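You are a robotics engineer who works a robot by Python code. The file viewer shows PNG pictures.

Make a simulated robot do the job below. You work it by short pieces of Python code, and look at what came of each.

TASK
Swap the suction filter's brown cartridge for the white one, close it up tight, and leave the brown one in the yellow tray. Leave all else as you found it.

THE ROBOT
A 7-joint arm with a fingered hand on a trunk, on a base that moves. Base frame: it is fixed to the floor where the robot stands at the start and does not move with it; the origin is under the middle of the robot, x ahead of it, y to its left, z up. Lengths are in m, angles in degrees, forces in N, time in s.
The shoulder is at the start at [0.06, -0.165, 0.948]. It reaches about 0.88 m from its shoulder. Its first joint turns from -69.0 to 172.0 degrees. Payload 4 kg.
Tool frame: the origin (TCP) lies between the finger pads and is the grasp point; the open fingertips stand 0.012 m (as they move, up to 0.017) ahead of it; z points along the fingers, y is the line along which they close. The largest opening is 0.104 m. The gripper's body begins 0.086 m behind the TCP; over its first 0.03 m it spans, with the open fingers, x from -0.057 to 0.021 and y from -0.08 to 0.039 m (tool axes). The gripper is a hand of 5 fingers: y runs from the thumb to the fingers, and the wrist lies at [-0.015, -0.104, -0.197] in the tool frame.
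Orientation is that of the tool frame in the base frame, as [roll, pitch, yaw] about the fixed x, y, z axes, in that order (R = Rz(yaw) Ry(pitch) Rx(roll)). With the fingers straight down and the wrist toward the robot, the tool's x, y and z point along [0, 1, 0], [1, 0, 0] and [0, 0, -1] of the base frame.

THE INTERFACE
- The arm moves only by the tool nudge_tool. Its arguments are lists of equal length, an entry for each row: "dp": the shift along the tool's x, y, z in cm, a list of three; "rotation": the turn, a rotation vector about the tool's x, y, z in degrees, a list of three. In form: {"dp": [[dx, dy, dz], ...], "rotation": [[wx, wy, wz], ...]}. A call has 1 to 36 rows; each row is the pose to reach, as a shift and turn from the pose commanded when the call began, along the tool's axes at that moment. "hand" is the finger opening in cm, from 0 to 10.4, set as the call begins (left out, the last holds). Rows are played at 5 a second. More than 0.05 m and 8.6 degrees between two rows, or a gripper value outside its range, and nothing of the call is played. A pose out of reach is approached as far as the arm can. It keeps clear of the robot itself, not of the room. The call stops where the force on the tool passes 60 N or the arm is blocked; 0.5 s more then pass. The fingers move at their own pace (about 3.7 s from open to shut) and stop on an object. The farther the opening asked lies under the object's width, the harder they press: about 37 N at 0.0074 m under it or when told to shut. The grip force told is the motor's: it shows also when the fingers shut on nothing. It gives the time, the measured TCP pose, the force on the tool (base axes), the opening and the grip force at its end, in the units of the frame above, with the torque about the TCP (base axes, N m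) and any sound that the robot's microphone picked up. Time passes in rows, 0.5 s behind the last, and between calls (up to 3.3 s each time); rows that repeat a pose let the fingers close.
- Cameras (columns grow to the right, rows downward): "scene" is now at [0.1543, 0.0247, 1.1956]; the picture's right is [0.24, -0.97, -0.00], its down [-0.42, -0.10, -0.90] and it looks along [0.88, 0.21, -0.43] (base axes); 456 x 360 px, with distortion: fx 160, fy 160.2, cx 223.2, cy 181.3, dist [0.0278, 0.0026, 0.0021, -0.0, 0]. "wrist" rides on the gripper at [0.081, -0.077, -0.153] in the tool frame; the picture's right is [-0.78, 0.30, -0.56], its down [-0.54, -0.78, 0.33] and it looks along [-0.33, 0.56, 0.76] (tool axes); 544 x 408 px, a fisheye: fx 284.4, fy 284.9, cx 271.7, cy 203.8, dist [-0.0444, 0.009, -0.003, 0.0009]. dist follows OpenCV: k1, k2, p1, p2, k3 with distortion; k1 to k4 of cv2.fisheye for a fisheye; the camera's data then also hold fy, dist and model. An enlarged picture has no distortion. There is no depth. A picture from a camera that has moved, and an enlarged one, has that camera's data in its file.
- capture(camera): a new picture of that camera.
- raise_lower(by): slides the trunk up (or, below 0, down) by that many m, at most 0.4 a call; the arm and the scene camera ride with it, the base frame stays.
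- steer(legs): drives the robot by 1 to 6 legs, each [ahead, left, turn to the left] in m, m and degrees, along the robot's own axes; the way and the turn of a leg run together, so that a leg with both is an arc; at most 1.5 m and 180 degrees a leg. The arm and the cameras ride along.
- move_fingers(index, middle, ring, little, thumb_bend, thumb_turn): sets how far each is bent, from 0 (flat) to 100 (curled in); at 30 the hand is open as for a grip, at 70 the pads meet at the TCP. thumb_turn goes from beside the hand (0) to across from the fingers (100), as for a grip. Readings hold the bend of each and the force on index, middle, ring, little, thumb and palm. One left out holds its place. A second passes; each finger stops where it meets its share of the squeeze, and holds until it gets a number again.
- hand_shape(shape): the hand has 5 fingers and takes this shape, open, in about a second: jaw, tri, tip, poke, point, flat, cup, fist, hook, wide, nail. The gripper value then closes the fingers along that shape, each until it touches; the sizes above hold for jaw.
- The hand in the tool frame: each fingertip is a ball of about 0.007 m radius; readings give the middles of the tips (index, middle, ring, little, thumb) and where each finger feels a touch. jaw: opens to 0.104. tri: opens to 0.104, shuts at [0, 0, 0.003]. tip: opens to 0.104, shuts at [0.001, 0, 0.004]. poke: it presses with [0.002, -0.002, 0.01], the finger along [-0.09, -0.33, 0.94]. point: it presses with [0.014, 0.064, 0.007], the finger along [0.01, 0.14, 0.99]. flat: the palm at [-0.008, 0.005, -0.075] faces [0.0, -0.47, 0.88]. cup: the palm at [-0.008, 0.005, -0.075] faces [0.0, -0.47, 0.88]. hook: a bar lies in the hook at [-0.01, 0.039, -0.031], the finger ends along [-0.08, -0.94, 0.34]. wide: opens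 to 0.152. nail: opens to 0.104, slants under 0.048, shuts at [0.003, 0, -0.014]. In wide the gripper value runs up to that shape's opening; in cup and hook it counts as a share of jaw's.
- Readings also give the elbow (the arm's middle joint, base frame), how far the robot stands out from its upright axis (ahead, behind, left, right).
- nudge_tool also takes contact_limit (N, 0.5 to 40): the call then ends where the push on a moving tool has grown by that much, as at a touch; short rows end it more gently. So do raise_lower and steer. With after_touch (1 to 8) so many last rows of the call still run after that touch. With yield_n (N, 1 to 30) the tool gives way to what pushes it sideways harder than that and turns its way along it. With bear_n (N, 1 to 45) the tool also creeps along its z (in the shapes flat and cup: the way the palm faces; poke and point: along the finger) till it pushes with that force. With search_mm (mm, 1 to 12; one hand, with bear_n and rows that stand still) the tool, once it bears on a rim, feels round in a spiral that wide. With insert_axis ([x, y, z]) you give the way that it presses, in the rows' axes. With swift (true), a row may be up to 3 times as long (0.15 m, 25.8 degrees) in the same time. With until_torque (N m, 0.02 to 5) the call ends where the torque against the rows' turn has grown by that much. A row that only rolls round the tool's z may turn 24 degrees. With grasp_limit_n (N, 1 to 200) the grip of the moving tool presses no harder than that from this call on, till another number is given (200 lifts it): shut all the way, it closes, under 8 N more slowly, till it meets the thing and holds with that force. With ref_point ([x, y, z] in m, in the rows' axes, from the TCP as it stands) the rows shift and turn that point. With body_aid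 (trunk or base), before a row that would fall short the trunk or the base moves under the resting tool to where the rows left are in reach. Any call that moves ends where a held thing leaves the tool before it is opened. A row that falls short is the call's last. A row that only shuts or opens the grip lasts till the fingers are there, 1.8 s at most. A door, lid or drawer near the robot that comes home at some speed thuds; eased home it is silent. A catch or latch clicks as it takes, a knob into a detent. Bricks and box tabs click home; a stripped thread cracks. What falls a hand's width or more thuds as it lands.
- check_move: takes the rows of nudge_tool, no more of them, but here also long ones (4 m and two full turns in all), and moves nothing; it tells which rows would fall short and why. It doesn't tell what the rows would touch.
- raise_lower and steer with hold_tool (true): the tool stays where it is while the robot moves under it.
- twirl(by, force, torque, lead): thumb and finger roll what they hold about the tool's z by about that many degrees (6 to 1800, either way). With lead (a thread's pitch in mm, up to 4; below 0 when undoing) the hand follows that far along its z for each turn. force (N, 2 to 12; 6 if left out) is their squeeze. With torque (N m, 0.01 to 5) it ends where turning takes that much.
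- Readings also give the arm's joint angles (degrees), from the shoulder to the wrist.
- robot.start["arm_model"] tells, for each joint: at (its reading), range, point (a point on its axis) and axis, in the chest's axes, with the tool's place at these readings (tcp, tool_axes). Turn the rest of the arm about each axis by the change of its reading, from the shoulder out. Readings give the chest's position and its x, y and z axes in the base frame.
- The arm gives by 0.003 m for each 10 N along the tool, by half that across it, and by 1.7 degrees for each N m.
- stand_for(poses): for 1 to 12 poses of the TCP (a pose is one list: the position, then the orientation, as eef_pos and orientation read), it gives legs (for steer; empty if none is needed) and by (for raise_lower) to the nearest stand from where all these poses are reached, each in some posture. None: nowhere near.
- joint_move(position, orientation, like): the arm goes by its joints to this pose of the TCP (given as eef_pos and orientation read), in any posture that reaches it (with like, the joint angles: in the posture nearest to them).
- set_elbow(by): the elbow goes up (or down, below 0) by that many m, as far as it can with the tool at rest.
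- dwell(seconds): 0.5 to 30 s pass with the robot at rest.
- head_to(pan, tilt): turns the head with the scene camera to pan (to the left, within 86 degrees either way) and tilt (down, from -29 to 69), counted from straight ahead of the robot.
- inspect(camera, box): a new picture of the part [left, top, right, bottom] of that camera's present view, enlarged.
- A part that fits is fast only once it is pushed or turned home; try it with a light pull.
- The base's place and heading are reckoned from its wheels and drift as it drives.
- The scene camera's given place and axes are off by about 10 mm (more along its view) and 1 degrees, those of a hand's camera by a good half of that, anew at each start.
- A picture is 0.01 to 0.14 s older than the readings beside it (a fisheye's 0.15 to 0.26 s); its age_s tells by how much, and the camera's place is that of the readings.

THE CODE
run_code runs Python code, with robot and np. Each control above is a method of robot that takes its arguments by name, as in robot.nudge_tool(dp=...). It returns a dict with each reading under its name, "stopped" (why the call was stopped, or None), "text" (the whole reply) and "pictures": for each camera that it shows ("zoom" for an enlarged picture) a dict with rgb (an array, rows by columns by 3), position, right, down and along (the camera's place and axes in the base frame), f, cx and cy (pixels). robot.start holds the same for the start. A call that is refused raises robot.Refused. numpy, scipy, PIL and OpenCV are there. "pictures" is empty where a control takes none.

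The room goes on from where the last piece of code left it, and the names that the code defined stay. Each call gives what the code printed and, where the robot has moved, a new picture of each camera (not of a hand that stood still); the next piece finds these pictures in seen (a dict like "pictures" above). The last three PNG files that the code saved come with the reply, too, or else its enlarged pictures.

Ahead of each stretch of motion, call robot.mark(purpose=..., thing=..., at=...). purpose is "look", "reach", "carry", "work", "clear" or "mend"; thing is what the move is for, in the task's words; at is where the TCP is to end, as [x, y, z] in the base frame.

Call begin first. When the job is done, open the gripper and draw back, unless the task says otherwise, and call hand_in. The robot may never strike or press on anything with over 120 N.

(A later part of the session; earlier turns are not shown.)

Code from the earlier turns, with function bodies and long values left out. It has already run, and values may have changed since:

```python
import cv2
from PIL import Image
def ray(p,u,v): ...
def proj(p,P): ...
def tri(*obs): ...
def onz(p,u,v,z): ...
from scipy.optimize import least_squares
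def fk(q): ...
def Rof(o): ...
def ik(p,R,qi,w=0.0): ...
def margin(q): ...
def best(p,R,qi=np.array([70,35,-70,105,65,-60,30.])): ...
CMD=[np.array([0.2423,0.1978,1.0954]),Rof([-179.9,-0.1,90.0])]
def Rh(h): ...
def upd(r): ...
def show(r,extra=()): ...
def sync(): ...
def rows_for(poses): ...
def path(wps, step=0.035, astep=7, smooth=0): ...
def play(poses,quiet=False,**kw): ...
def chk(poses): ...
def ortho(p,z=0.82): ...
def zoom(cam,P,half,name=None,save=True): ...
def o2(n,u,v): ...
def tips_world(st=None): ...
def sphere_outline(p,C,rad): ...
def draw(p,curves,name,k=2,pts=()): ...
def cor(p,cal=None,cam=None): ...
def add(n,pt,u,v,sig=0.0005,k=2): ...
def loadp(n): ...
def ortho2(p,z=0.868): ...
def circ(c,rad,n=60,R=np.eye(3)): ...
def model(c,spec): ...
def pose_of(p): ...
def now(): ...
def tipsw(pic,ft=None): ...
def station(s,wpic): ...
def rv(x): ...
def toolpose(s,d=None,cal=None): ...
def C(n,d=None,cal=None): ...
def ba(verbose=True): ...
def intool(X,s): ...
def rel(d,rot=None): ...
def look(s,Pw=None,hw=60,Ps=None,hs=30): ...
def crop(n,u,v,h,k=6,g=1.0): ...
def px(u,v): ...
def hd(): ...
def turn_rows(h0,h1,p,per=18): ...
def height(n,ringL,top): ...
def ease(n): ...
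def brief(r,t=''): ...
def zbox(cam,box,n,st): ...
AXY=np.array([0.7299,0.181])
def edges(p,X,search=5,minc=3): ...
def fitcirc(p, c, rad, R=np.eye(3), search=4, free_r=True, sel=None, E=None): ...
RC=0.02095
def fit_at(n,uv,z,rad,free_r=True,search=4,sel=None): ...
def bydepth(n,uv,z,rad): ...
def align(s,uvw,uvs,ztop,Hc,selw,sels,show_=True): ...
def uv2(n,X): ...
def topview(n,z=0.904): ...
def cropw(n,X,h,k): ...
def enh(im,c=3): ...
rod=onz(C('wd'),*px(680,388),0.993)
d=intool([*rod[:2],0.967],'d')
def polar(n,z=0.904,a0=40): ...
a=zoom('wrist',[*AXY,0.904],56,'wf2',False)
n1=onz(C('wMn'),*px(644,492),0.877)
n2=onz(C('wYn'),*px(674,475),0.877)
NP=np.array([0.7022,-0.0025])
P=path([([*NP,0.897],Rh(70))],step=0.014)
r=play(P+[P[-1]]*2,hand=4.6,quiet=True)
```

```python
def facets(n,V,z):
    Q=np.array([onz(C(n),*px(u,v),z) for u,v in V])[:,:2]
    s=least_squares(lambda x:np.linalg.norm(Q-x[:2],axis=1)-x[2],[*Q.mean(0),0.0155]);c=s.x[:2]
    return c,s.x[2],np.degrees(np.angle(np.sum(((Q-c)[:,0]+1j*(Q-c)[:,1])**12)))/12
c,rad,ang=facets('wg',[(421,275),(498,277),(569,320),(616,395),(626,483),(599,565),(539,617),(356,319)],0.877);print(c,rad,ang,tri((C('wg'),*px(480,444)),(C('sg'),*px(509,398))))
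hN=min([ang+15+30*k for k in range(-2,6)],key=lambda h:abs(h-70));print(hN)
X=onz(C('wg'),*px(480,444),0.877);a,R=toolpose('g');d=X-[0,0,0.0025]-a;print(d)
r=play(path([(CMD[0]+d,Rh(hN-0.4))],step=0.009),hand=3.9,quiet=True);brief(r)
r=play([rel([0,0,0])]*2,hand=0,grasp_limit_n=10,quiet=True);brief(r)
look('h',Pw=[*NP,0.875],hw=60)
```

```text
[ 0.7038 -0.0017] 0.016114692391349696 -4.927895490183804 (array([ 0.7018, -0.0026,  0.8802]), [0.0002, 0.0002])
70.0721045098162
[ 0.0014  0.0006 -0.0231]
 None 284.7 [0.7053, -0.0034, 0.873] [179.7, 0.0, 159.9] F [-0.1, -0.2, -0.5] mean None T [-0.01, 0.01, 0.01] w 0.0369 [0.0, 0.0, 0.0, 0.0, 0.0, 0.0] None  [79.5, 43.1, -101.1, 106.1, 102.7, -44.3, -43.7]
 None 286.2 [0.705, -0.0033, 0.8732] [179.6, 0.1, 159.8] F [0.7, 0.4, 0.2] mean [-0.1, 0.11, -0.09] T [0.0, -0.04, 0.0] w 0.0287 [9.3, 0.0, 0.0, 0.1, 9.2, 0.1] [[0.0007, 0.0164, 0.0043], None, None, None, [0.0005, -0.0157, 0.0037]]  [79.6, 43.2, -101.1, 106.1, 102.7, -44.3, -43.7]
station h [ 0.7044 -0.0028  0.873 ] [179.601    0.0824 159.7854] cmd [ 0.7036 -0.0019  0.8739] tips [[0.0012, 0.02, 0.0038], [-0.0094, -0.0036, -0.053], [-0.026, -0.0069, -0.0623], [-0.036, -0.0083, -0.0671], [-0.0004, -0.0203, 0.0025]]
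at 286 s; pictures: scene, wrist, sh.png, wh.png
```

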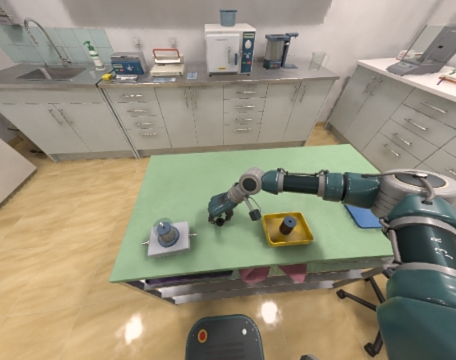

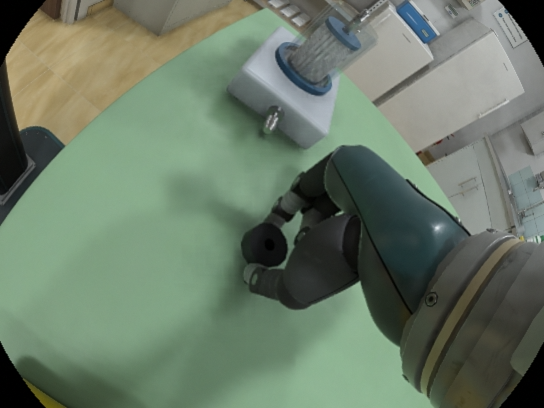

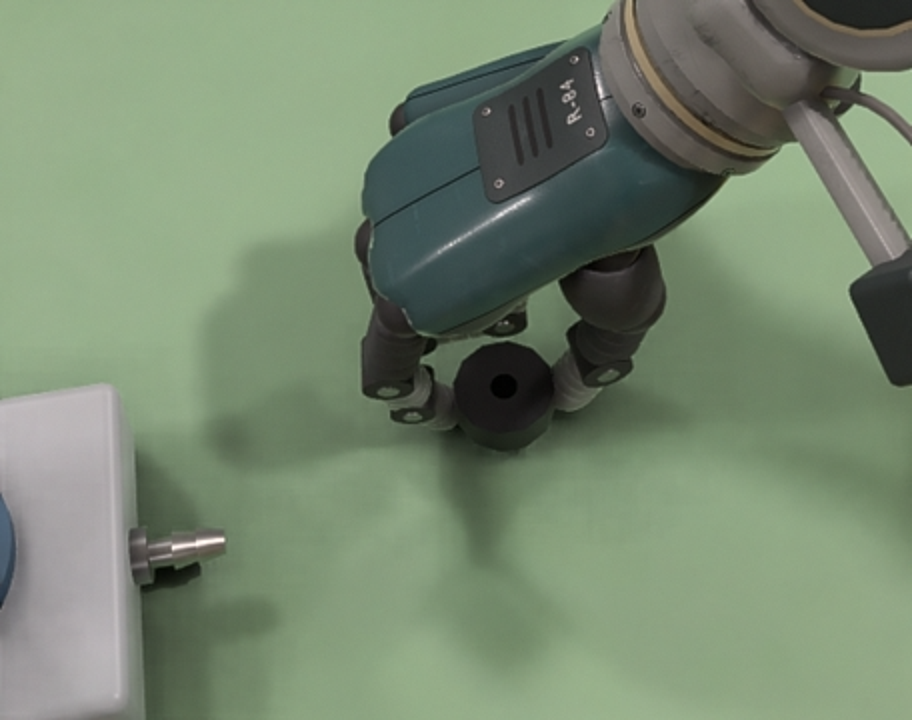

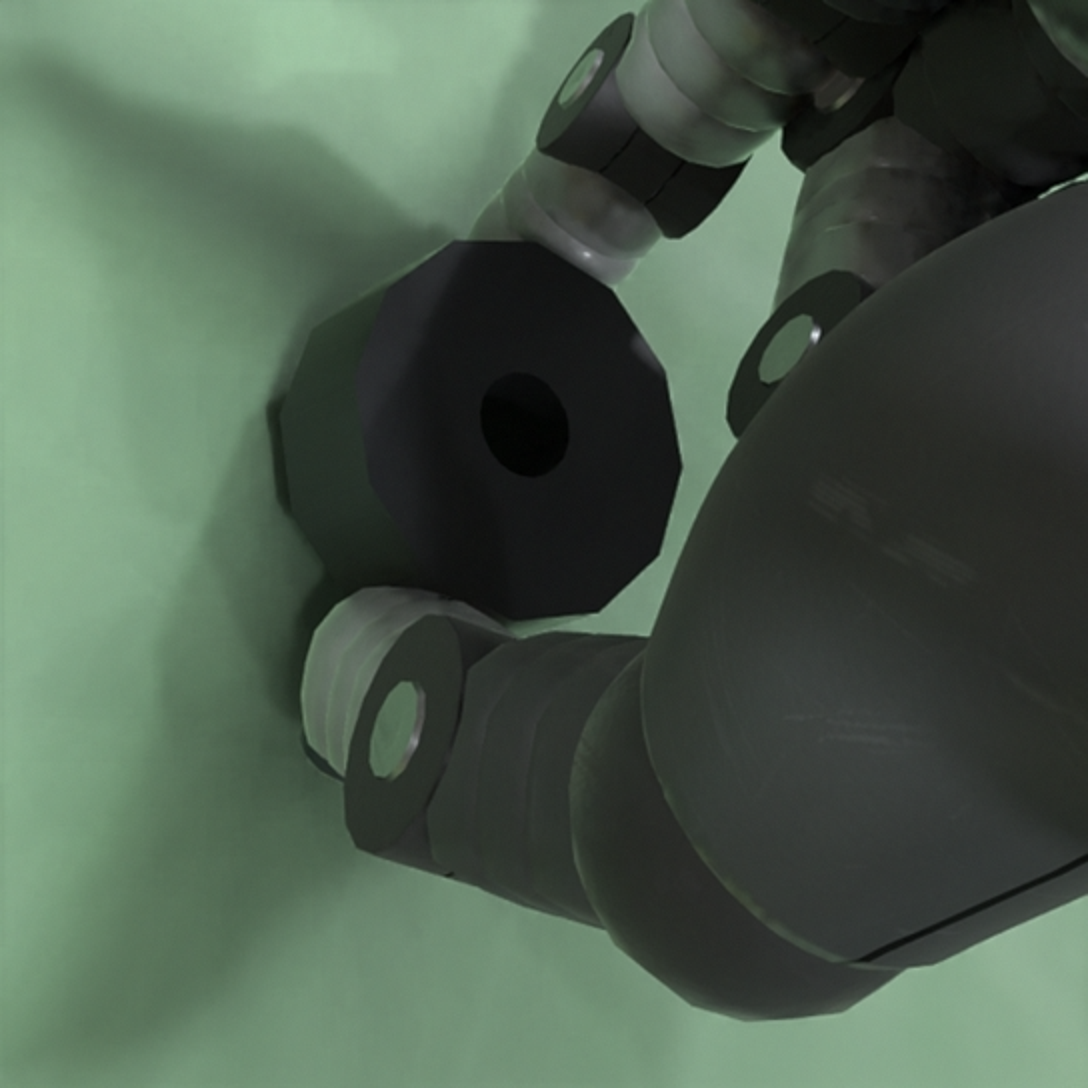

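```python
robot.mark(purpose='carry',thing="suction filter's nut",at=[*AXY,1.002])
b=CMD[0][:2];HS=150
P=path([([*b,0.96],Rh(85)),([*(0.4*AXY+0.6*b),1.035],Rh(118)),([*AXY,1.04],Rh(HS)),([*AXY,1.015],Rh(HS))],step=0.025,smooth=0.8)
r=play(P,quiet=True);brief(r)
r=upd(robot.dwell(seconds=0.7));brief(r)
look('i',Pw=[*AXY,0.975],hw=72,Ps=[*AXY,0.98],hs=30)
```

```text
None 290.8 [0.7298, 0.1803, 1.0162] [-179.9, 0.4, -119.9] F [0.4, -0.2, 0.2] mean None T [0.02, 0.03, 0.01] w 0.0273 [9.1, 0.0, 0.1, 0.1, 9.1, 0.0] [[0.0012, 0.0162, 0.0043], None, None, None, [0.0012, -0.0157, 0.0029]]  [90.0, -1.2, -88.7, 76.8, 126.4, -95.2, -95.6]
 None 291.5 [0.7302, 0.1805, 1.0162] [-179.9, 0.4, -119.9] F [0.5, -0.2, -0.1] mean [-0.04, -0.18, -0.32] T [-0.03, 0.0, 0.01] w 0.0273 [9.1, 0.1, 0.1, 0.0, 9.1, 0.0] [[0.0011, 0.0153, 0.0036], None, None, None, [0.0011, -0.0147, 0.0038]]  [90.0, -1.3, -88.7, 76.7, 126.3, -95.3, -95.7]
station i [0.7299 0.1808 1.0158] [-179.8795    0.4338 -119.9691] cmd [0.7299 0.181  1.015 ] tips [[0.0012, 0.02, 0.0038], [-0.0088, -0.0028, -0.0597], [-0.0261, -0.005, -0.0659], [-0.0367, -0.0058, -0.0701], [0.0009, -0.0206, 0.0027]]
at 292 s; pictures: scene, wrist, si.png, wi.png
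```

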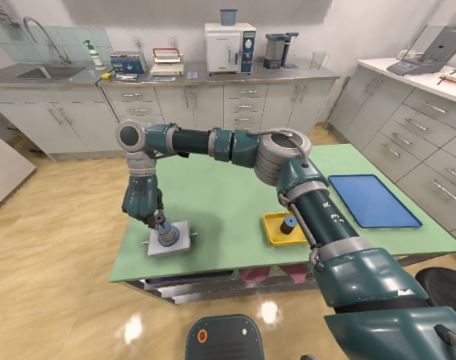

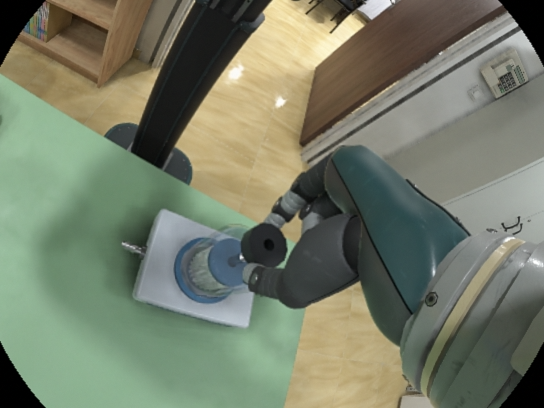

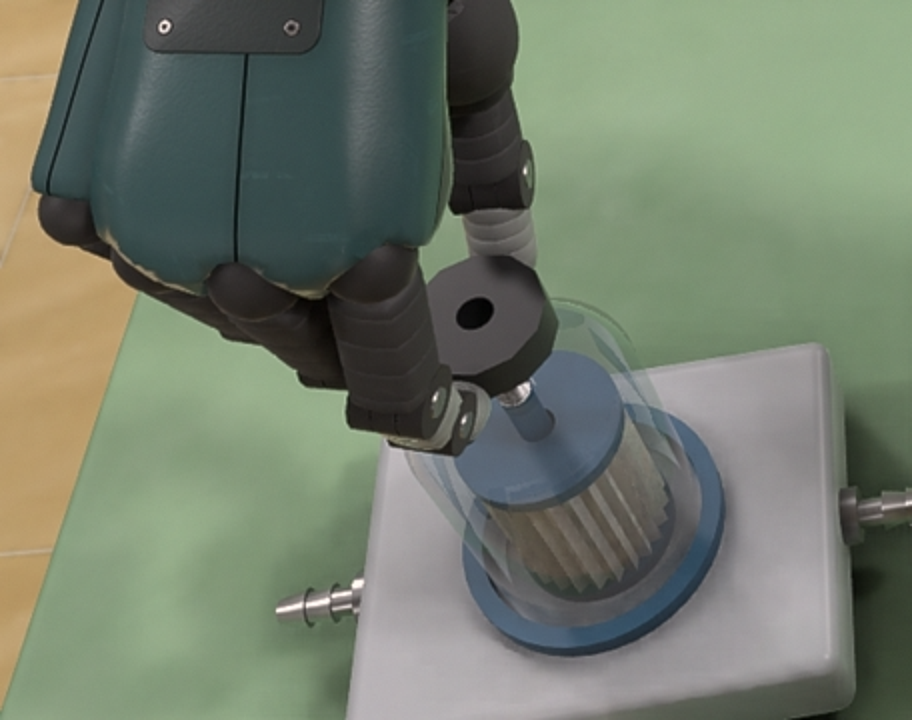

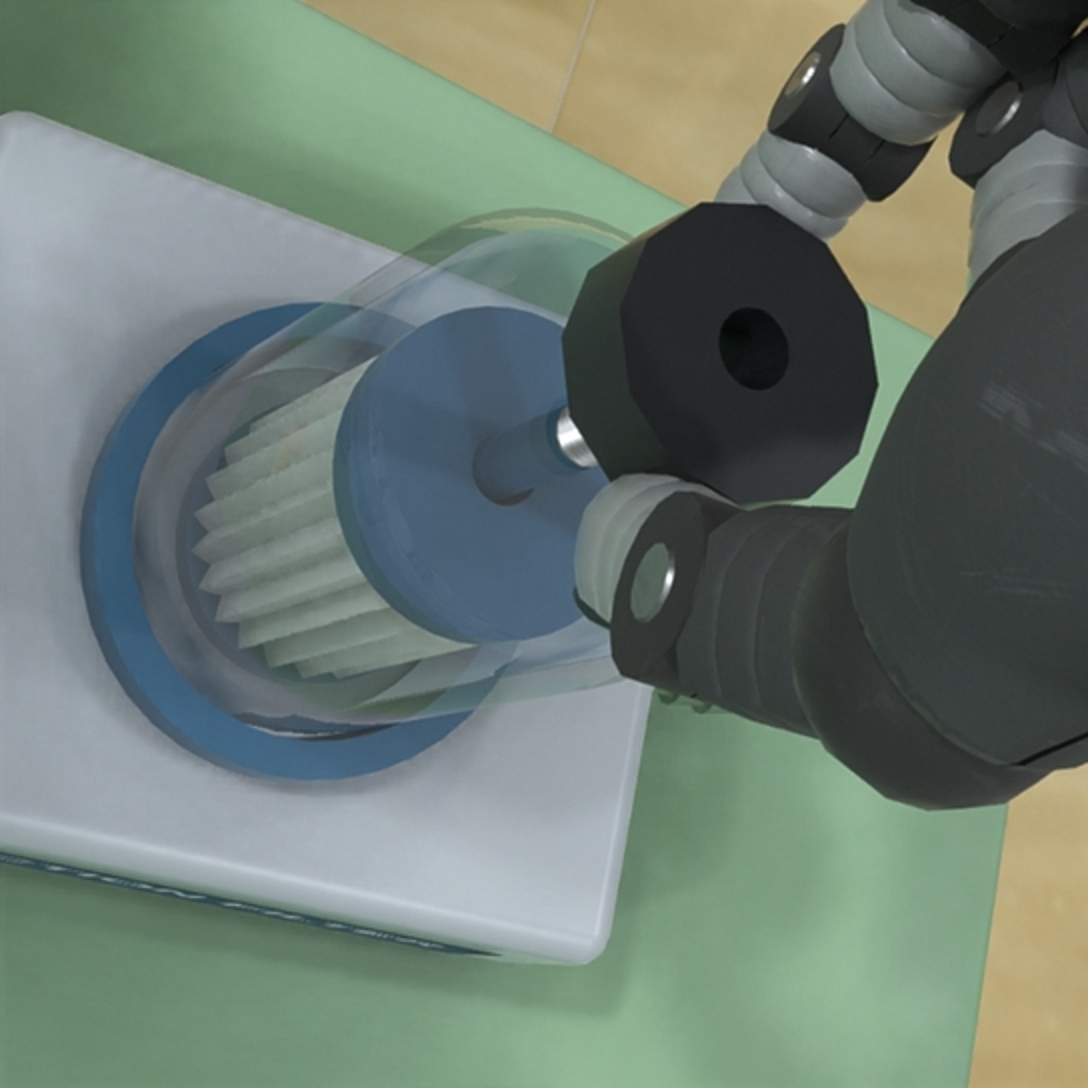

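```python
def anchored(n):
    p=C(n);ring=fitcirc(p,[*AXY,0.904],0.0297,search=7);ring=fitcirc(p,ring[0],0.0349,search=3);ct=fitcirc(p,[*ring[0][:2],0.9618],RC,search=7)
    print(n,'ring',*ring,'cart',*ct)
    off=np.r_[np.array([0.7301,0.1805])-ct[0][:2],0];q=dict(p);q['position']=p['position']+off;return q
pw,ps=anchored('wi'),anchored('si')
X,res=tri((pw,*px(754.5,348.5)),(ps,*px(475,313)));print(X,res,(X[:2]-[0.7299,0.1811])*1000,intool(X,'i'))
cs=lambda X:[circ(X,0.0156),circ(X-[0,0,0.012],0.0156),circ(X-[0,0,0.018],0.0042),circ([0.7299,0.1811,X[2]-0.018],0.003),circ([0.7299,0.1811,0.982],0.004)]
draw(pw,cs(X),'a');draw(ps,cs(X),'b');
```

```text
wi ring [0.7303 0.1819 0.904 ] 0.03504842023820109 90 89 cart [0.7307 0.1814 0.9618] 0.020950789639748557 81 71
si ring [0.73   0.1811 0.904 ] 0.03504241644802679 89 82 cart [0.7302 0.1806 0.9618] 0.021033901351905797 97 75
[0.7279 0.1787 1.0215] [0.0, 0.0] [-2.003  -2.4135] [ 0.0028  0.0007 -0.0057]
at 292 s; pictures: a.png, b.png
```

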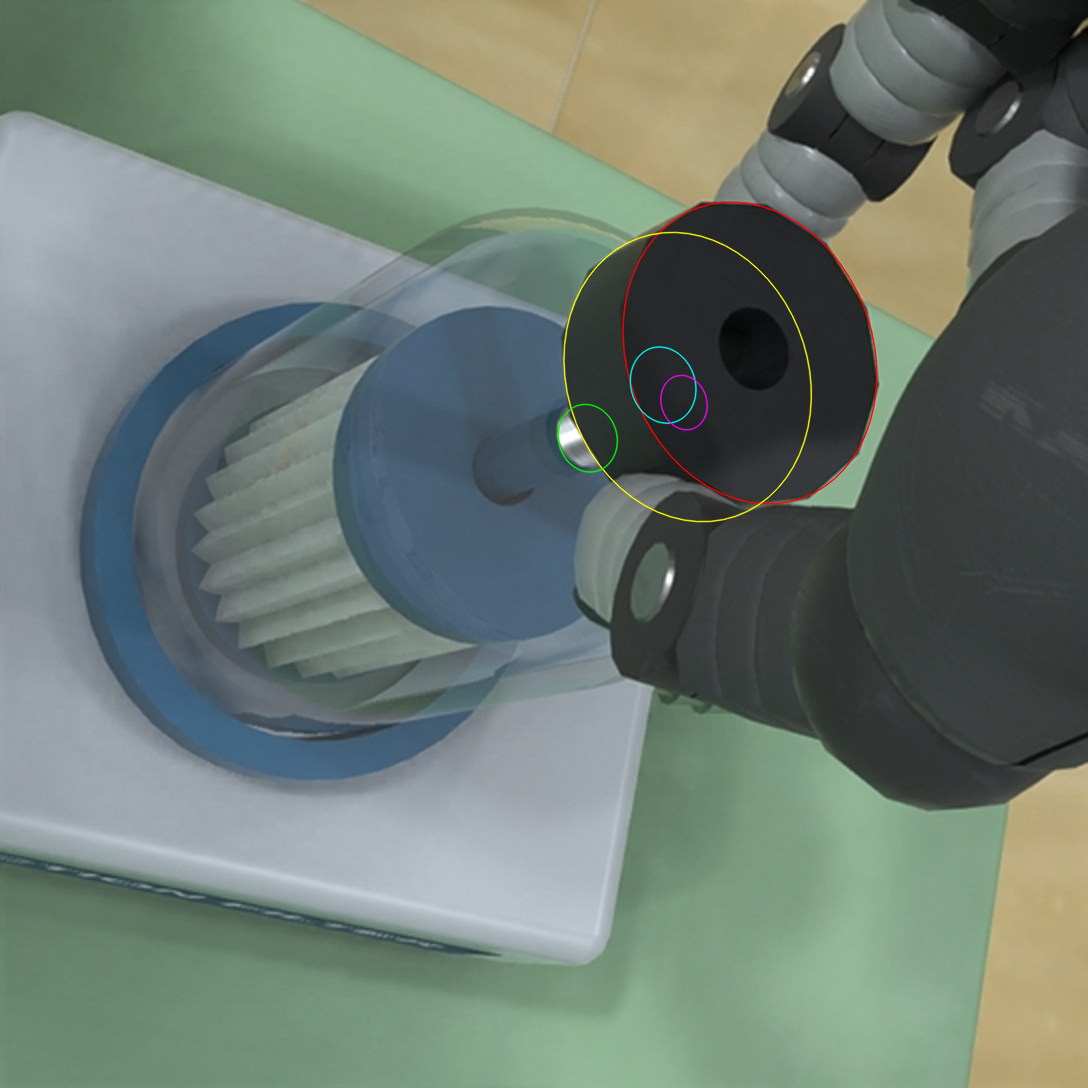

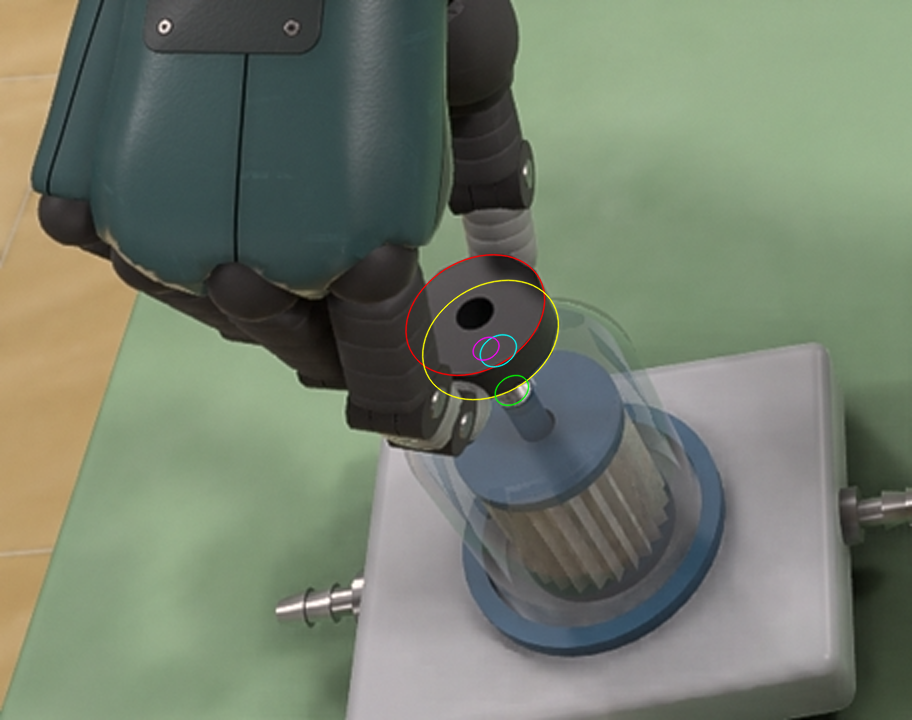

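```python
Xh=intool(tri((C('wi'),*px(754.5,348.5)),(dict(C('si'),position=C('si')['position']+C('wi')['position']-pw['position']),*px(475,313)))[0],'i');print(Xh)
p=CMD[0]+[0.0020,0.0024,0]
r=play([(p-[0,0,d],Rh(HS)) for d in (0.003,0.006,0.0075,0.0075,0.0075,0.0075)],quiet=True);brief(r)
look('j',Pw=[*AXY,0.975],hw=72,Ps=[*AXY,0.98],hs=30)
def nutpos(s):
    a,R=toolpose(s);X0=a+R@Xh;ob=[]
    for n in ('w'+s,'s'+s):
        c=fitcirc(C(n),X0,0.0043,search=5);ob.append((anchored(n),*proj(C(n),c[0])[0]));print('  hole',*c[1:])
    X,res=tri(*ob);print(X,res,(X[:2]-[0.7299,0.1811])*1000)
    draw(ob[0][0],cs(X),'w'+s);draw(ob[1][0],cs(X),'s'+s);return X
X=nutpos('j')
```

```text
[ 0.0016  0.0005 -0.0057]
 None 292.8 [0.7318, 0.1813, 1.009] [-179.9, 0.4, -119.9] F [1.1, 0.5, 0.8] mean [0.34, 0.01, -0.37] T [-0.02, -0.01, 0.04] w 0.0273 [9.2, 0.1, 0.0, 0.0, 9.2, 0.0] [[0.0011, 0.016, 0.0035], None, None, None, [0.0007, -0.0157, 0.0032]]  [89.5, -1.8, -89.8, 75.9, 126.1, -94.5, -96.6]
station j [0.7318 0.1823 1.0082] [-179.9705    0.4596 -119.9734] cmd [0.7319 0.1834 1.0075] tips [[0.0012, 0.02, 0.0038], [-0.0088, -0.0028, -0.0597], [-0.0261, -0.005, -0.0659], [-0.0367, -0.0058, -0.0701], [0.0009, -0.0206, 0.0027]]
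wj ring [0.7296 0.1818 0.904 ] 0.035049499676426996 90 87 cart [0.7301 0.1811 0.9618] 0.020960768085672786 79 69
  hole 0.0042767513011391185 121 121
sj ring [0.7301 0.1812 0.904 ] 0.03501849271985523 90 83 cart [0.7303 0.1807 0.9618] 0.021011440021044 89 67
  hole 0.00416291335883515 121 121
[0.7304 0.1804 1.0138] [0.0, 0.0] [ 0.4838 -0.6633]
at 293 s; pictures: scene, wrist, wj.png, sj.png
```

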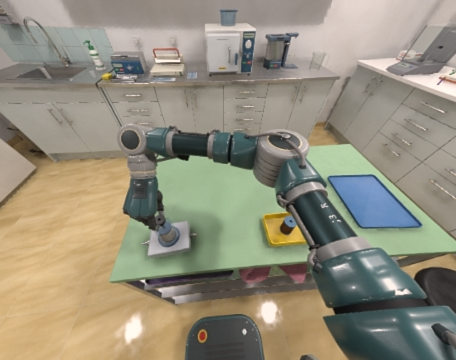

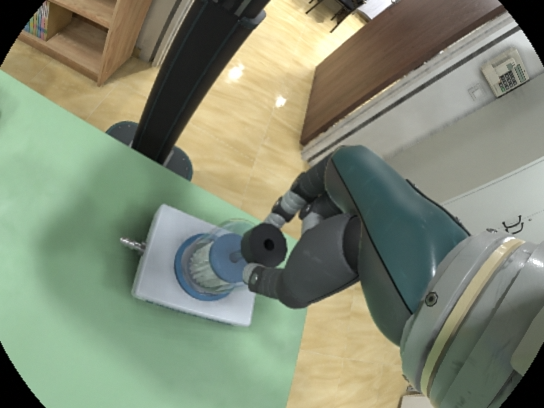

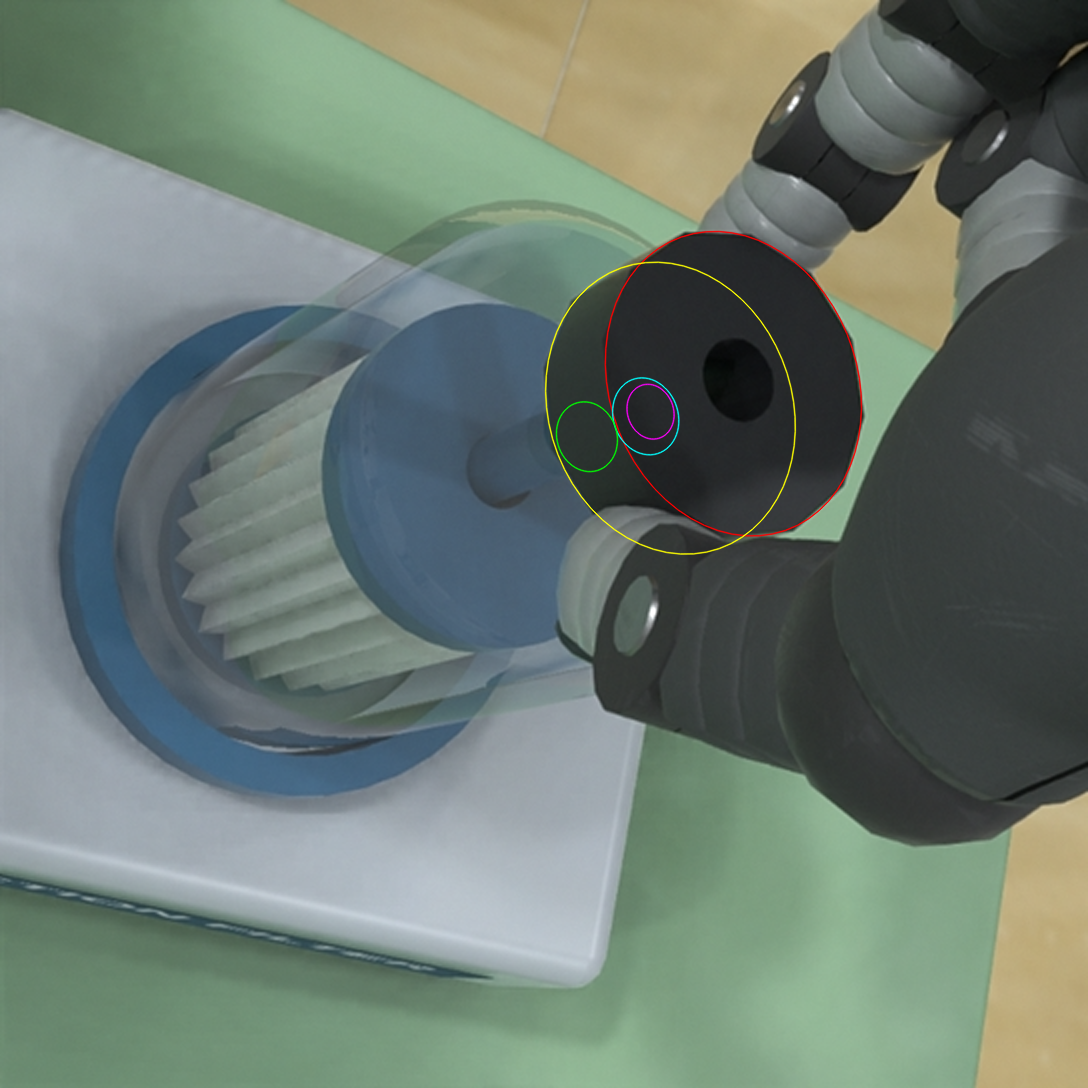

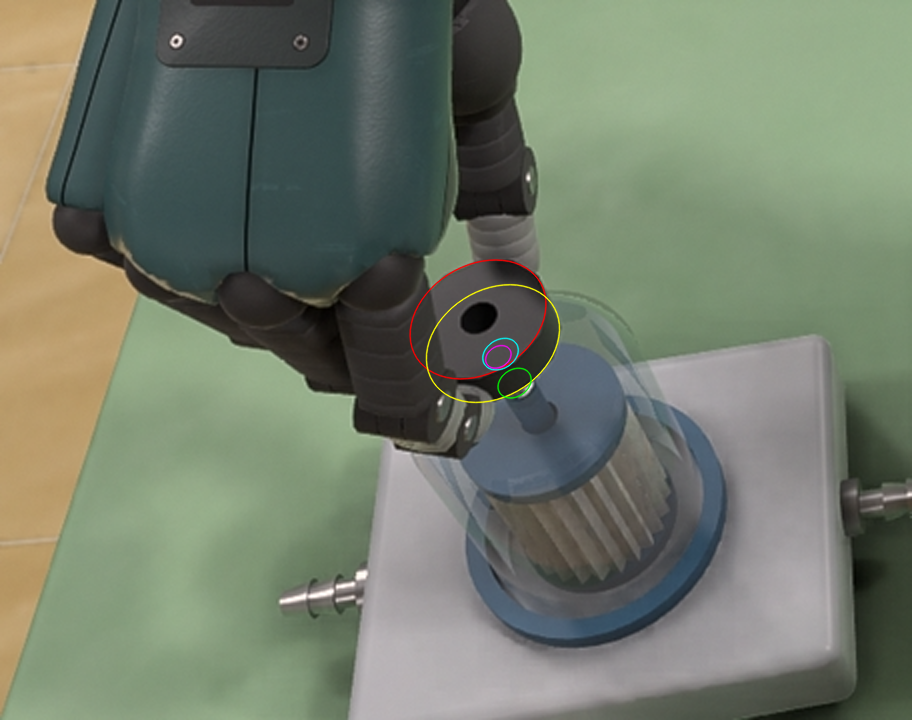

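```python
p=CMD[0]+[-0.0004,0.0005,0]
r=play([(p-[0,0,d],Rh(HS)) for d in np.arange(0.001,0.0141,0.001)],contact_limit=2.5,quiet=True);brief(r)
look('k',Pw=[*AXY,0.975],hw=72,Ps=[*AXY,0.98],hs=30)
X=nutpos('k')
```

```text
stopped in row 10: the force on the tool changed by as much as was asked; the commanded pose now lies on the row's line, as far along as the tool got 295.3 [0.7324, 0.1815, 0.9999] [-179.9, 0.4, -119.9] F [-1.2, -2.5, -1.2] mean None T [0.0, 0.02, 0.0] w 0.0259 [8.8, 0.1, 0.0, 0.0, 8.5, 0.0] [[0.0, 0.0155, 0.0034], None, None, None, [0.0015, -0.0154, 0.0027]]  [88.6, -1.9, -90.2, 75.9, 125.3, -94.1, -96.8]
station k [0.732  0.1825 0.9999] [-179.9517    0.3974 -119.9858] cmd [0.7324 0.1815 0.9999] tips [[0.0003, 0.0206, 0.0038], [-0.0088, -0.0028, -0.0597], [-0.0261, -0.005, -0.0659], [-0.0367, -0.0058, -0.0701], [0.0018, -0.0201, 0.0028]]
wk ring [0.7303 0.1811 0.904 ] 0.03504209781093123 94 88 cart [0.7308 0.1805 0.9618] 0.02096566992490703 67 65
  hole 0.004260334236817654 121 121
sk ring [0.7301 0.1812 0.904 ] 0.03504034135450776 97 82 cart [0.7291 0.1797 0.9618] 0.021055258183623856 63 21
  hole 0.004164476178141372 121 121
[0.7297 0.1812 1.0055] [0.0007, 0.0007] [-0.2085  0.1027]
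at 295 s; pictures: scene, wrist, wk.png, sk.png
```

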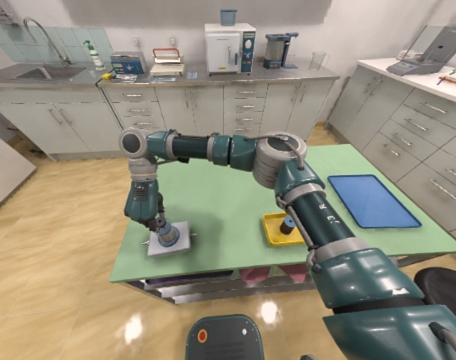

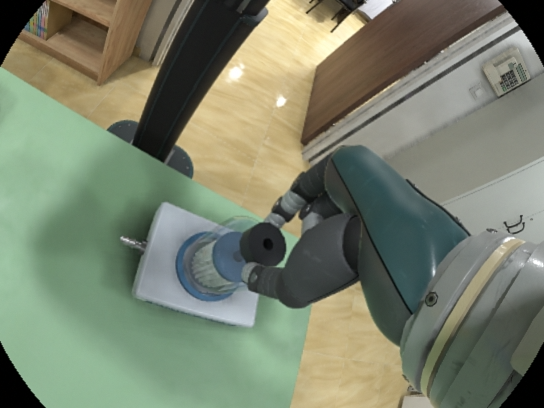

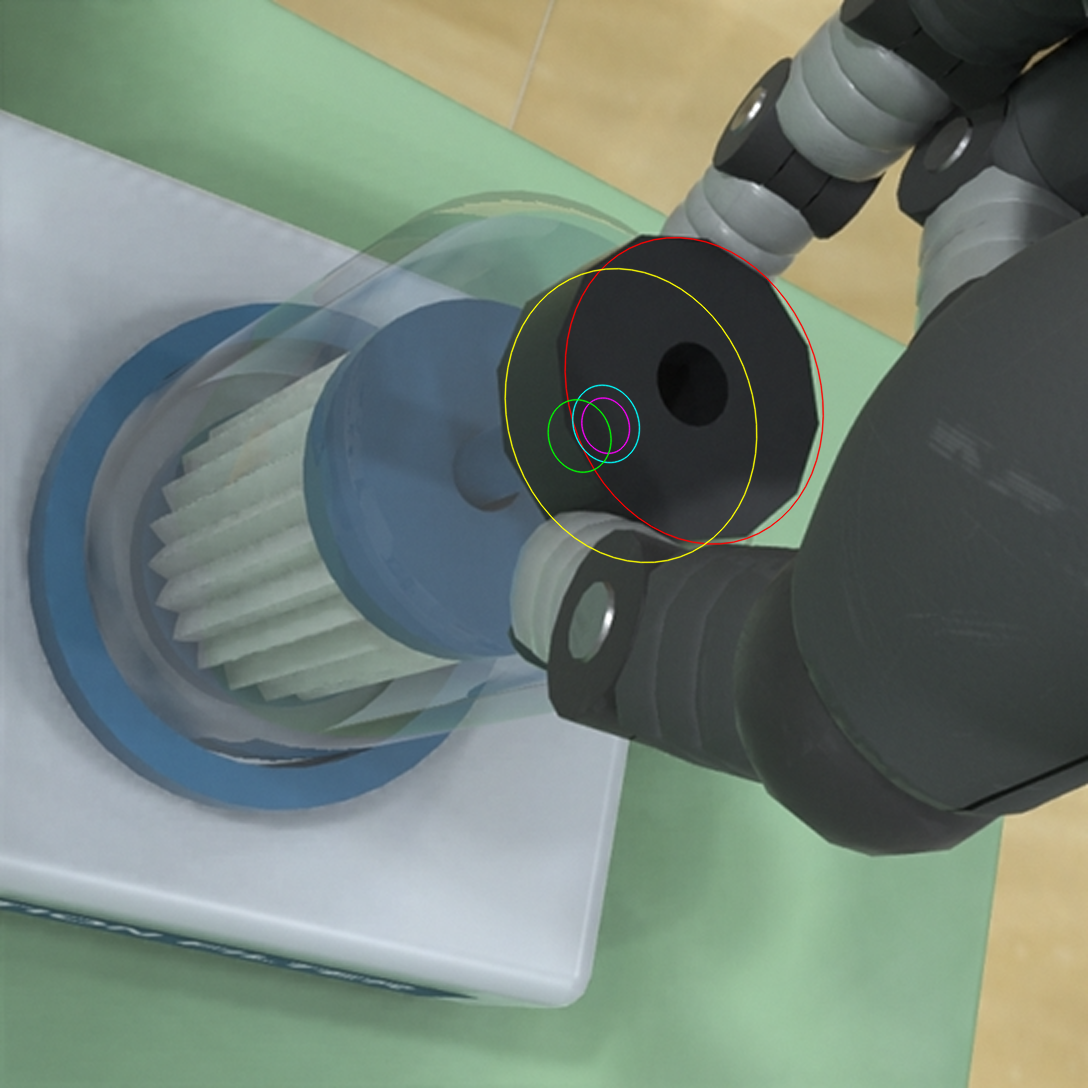

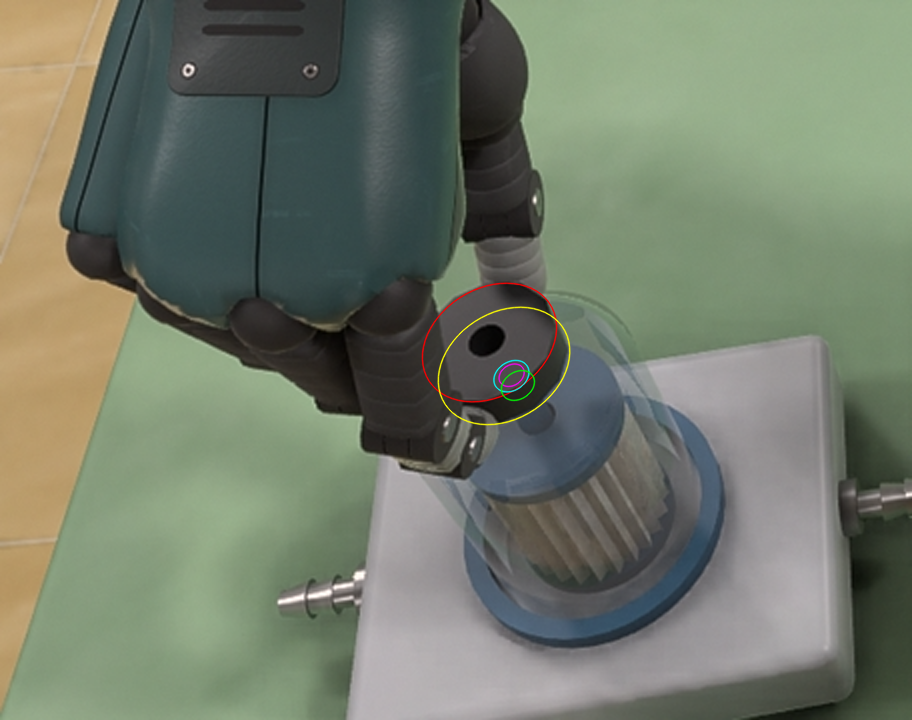

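```python
robot.mark(purpose='work',thing="suction filter's nut",at=[*AXY,0.997])
off=np.array([0.0018,0.0005,0]);c0=CMD[0]+CMD[1]@off+[-0.0002,-0.0004,0];print(c0)
c1=np.array([0.7303,0.1808,c0[2]])
P=[(c0+(c1-c0)*u-Rh(HS-125*u)@off,Rh(HS-125*u)) for u in np.linspace(0,1,16)];P+=[P[-1]]*2
r=play(P,bear_n=2,quiet=True);brief(r)
look('l',Pw=[*AXY,0.975],hw=72,Ps=[*AXY,0.98],hs=30)
def nutz(s,z0):
    n='w'+s;p=anchored(n);best=None
    for z in (z0-0.002,z0,z0+0.002):
        c=fitcirc(p,[0.7299,0.1811,z],0.0043,search=6)
        if best is None or c[3]>best[3]: best=c
    o=p['position'];d=best[0]-o;t=((np.array([0.7299,0.1811])-o[:2])@d[:2])/(d[:2]@d[:2]);X=o+t*d;print('nut',X,*best[1:],'in tool',intool(X-p['position']+C(n)['position'],s));draw(p,cs(X)[:2],n);return X
X=nutz('l',1.005)
```

```text
[0.7309 0.1798 0.9999]
 None 299.0 [0.7292, 0.18, 0.9982] [179.9, 0.0, 115.0] F [-1.0, -0.5, 2.3] mean [-0.63, -0.95, 2.23] T [0.01, 0.0, 0.05] w 0.026 [9.4, 0.0, 0.1, 0.1, 10.1, 0.1] [[0.0003, 0.0165, 0.0044], None, None, None, [0.0008, -0.0146, 0.0031]]  [98.9, 14.7, -100.3, 121.1, 58.6, -60.2, 67.4]
station l [0.7295 0.1807 0.9985] [179.8768   0.0212 114.9747] cmd [0.7292 0.18   0.9982] tips [[0.0003, 0.0206, 0.0038], [-0.0088, -0.0028, -0.0597], [-0.0261, -0.005, -0.0659], [-0.0367, -0.0058, -0.0701], [0.0001, -0.0198, 0.0032]]
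wl ring [0.7298 0.1813 0.904 ] 0.035058623685264245 88 84 cart [0.7299 0.1806 0.9618] 0.021706274337858187 44 33
nut [0.7301 0.1816 1.0042] 0.004322639054815391 121 121 in tool [ 0.0006  0.0008 -0.0057]
at 299 s; pictures: scene, wrist, sl.png, wl.png
```

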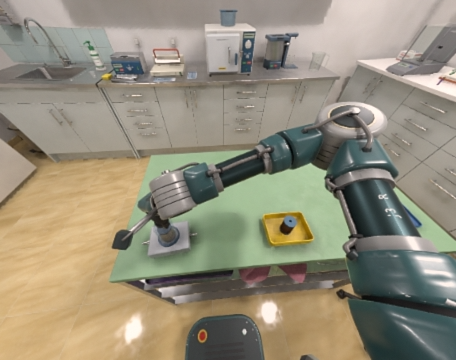

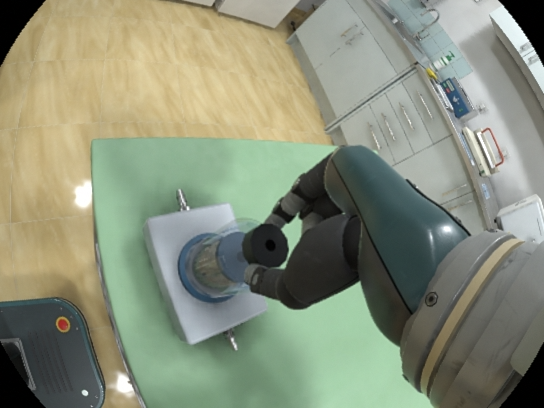

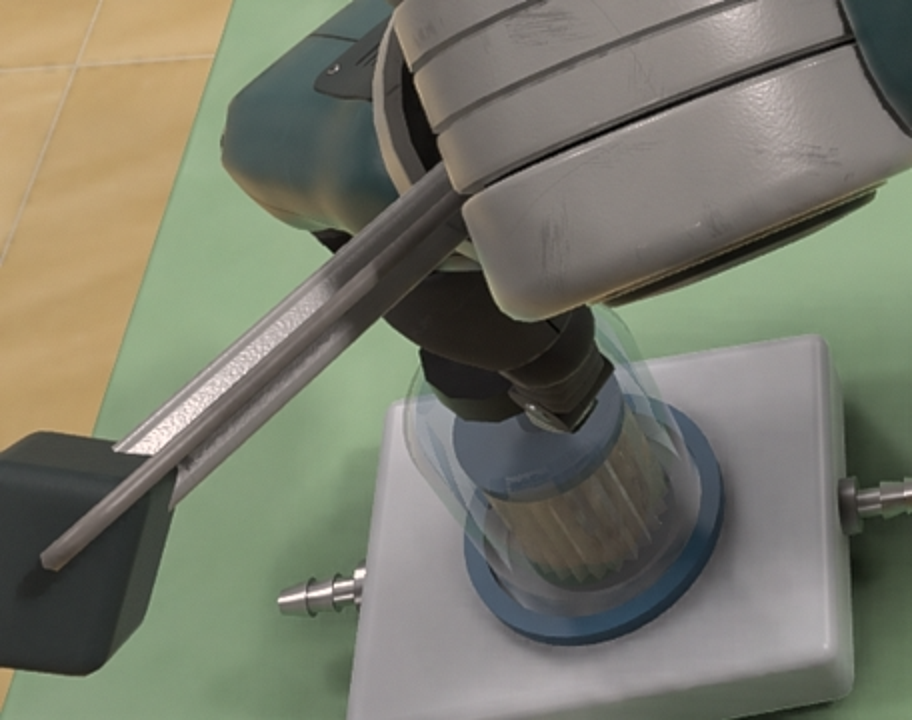

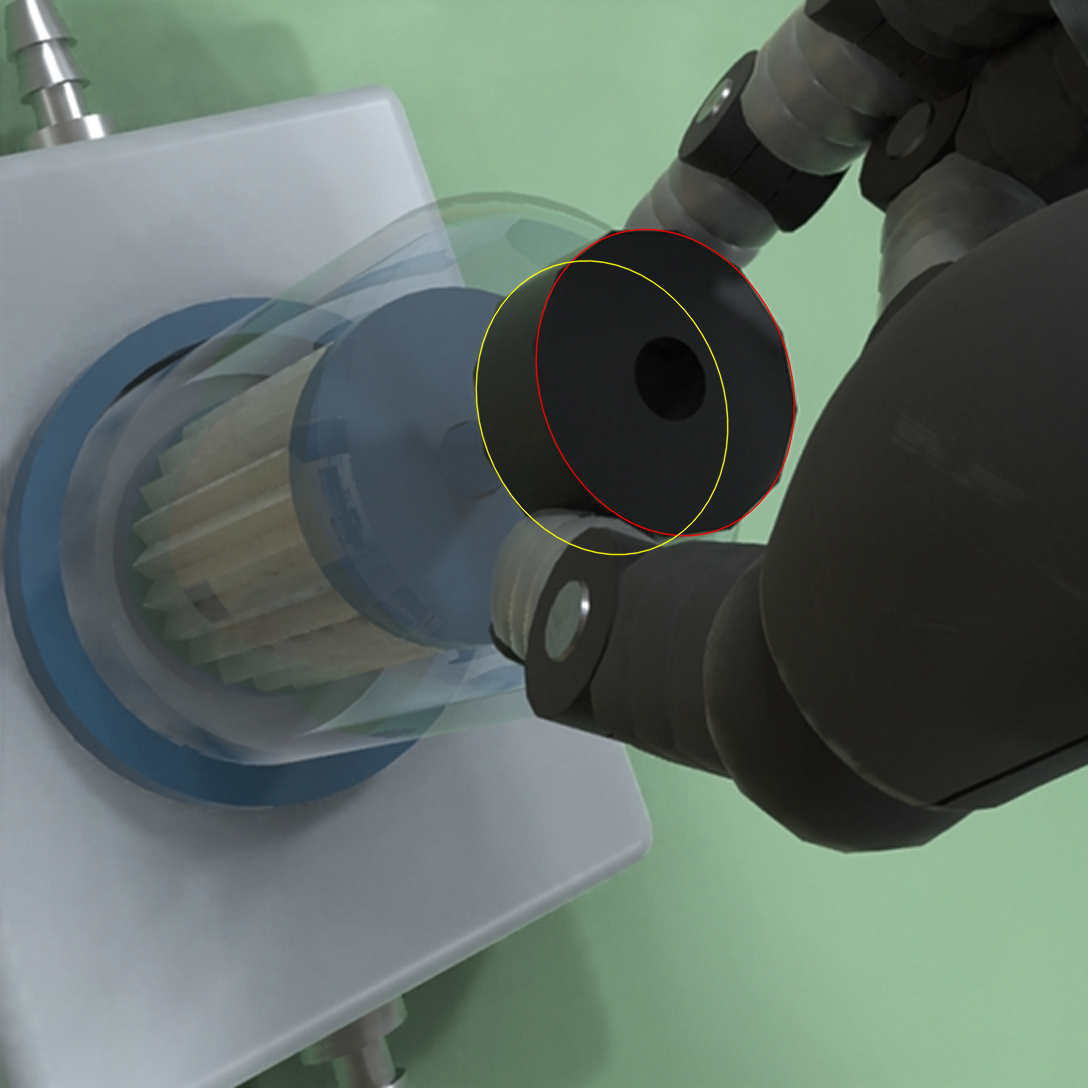

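```python
zn=1.0043;turned=125;AX2=np.array([0.7299,0.1811])
def stroke(grip=10,tq=0.15,n=10,Ha=175,Hb=25):
    global zn,turned
    r=play([rel([0,0,0])],hand=4.0,quiet=True);sync();h0=hd();p0=CMD[0].copy();p=np.array([*AX2,zn-0.003])
    k=max(3,int(np.ceil(abs(Ha-h0)/17)))
    r=play([(p0+(p-p0)*min(1,0.3+u),Rh(h0+(Ha-h0)*u)) for u in ease(k)],quiet=True)
    r=play([rel([0,0,0])],hand=0,grasp_limit_n=grip,quiet=True);brief(r,'grip')
    assert min(r['finger forces'][0],r['finger forces'][4])>3
    dz=0.00125*(Ha-Hb)/360+0.0005
    r=play([(p-[0,0,dz*u],Rh(Ha+(Hb-Ha)*u)) for u in ease(n)],until_torque=tq,quiet=True);brief(r,'turn')
    a=Ha-hd()%360;turned+=a;zn-=0.00125*a/360;return r
for i in range(3):
    r=stroke()
    if r['stopped']: break
print(turned,zn)
r=upd(robot.dwell(seconds=0.5))
look('m',Pw=[*AXY,0.975],hw=72,Ps=[*AXY,0.98],hs=30);X=nutz('m',zn)
```

```text
grip None 304.9 [0.7304, 0.1817, 1.0007] [179.9, -0.1, -95.0] F [-1.9, -0.6, 0.5] mean [-1.04, 0.05, 0.05] T [0.0, 0.0, 0.03] w 0.0239 [10.8, 0.0, 0.1, 0.0, 8.7, 0.0] [[-0.0008, 0.015, 0.0043], None, None, None, [-0.0002, -0.0157, 0.0035]]  [88.1, -9.2, -90.0, 69.7, 120.5, -108.3, -116.4]
turn None 307.4 [0.7297, 0.1806, 1.0] [179.8, -0.1, 114.9] F [-0.9, -1.8, 0.9] mean None T [-0.02, 0.03, 0.04] w 0.0262 [8.4, 0.0, 0.0, 0.1, 10.1, 0.0] [[-0.0009, 0.015, 0.0029], None, None, None, [-0.0007, -0.0165, 0.0032]]  [107.3, 12.6, -107.3, 120.9, 60.6, -52.7, 72.4]
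grip None 313.6 [0.7306, 0.1825, 0.9996] [179.9, -0.2, -95.0] F [0.4, -0.3, 0.1] mean [0.04, -0.2, 0.22] T [-0.02, -0.01, -0.02] w 0.0281 [8.5, 0.0, 0.0, 0.0, 9.1, 0.1] [[0.0001, 0.0149, 0.003], None, None, None, [0.0002, -0.0162, 0.003]]  [89.4, -9.1, -91.3, 70.2, 122.2, -107.3, -116.5]
turn None 316.2 [0.7299, 0.1805, 0.9996] [179.9, 0.0, 114.7] F [3.5, -3.0, -0.3] mean None T [0.0, -0.02, 0.07] w 0.0258 [9.5, 0.1, 0.0, 0.1, 8.6, 0.0] [[0.0, 0.0156, 0.0043], None, None, None, [0.0007, -0.0156, 0.0032]]  [108.2, 12.5, -107.9, 121.2, 60.5, -52.2, 73.3]
grip None 323.2 [0.7292, 0.1843, 0.9998] [179.9, 0.3, -95.2] F [-0.1, 2.0, -0.4] mean [-0.31, 0.45, -0.01] T [-0.04, -0.01, 0.0] w 0.0253 [8.8, 0.0, 0.0, 0.0, 9.1, 0.1] [[0.0001, 0.0154, 0.004], None, None, None, [-0.0005, -0.0164, 0.003]]  [89.7, -8.8, -91.3, 70.5, 122.9, -106.8, -116.7]
turn None 325.8 [0.7302, 0.1804, 1.0008] [179.9, -0.5, 115.1] F [4.5, -4.5, -0.8] mean None T [0.03, -0.01, 0.02] w 0.0239 [9.6, 0.0, 0.0, 0.0, 8.3, 0.1] [[-0.0013, 0.0165, 0.0044], None, None, None, [0.0001, -0.0154, 0.0027]]  [108.5, 12.7, -108.2, 121.4, 60.5, -51.3, 73.4]
575.3012217215269 1.0027364540912447
station m [0.7301 0.1804 1.0003] [179.7757  -0.4044 115.0074] cmd [0.7299 0.1811 0.9992] tips [[-0.0001, 0.02, 0.004], [-0.0086, -0.0017, -0.0595], [-0.0247, -0.0041, -0.0657], [-0.0369, -0.0055, -0.0705], [-0.0009, -0.0206, 0.0035]]
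wm ring [0.7302 0.1812 0.904 ] 0.035036035934715555 89 84 cart [0.7304 0.1807 0.9618] 0.021456155299971042 42 31
nut [0.73   0.1814 1.0025] 0.00434036824246935 121 121 in tool [ 0.0011  0.0007 -0.0022]
at 326 s; pictures: scene, wrist, sm.png, wm.png
```

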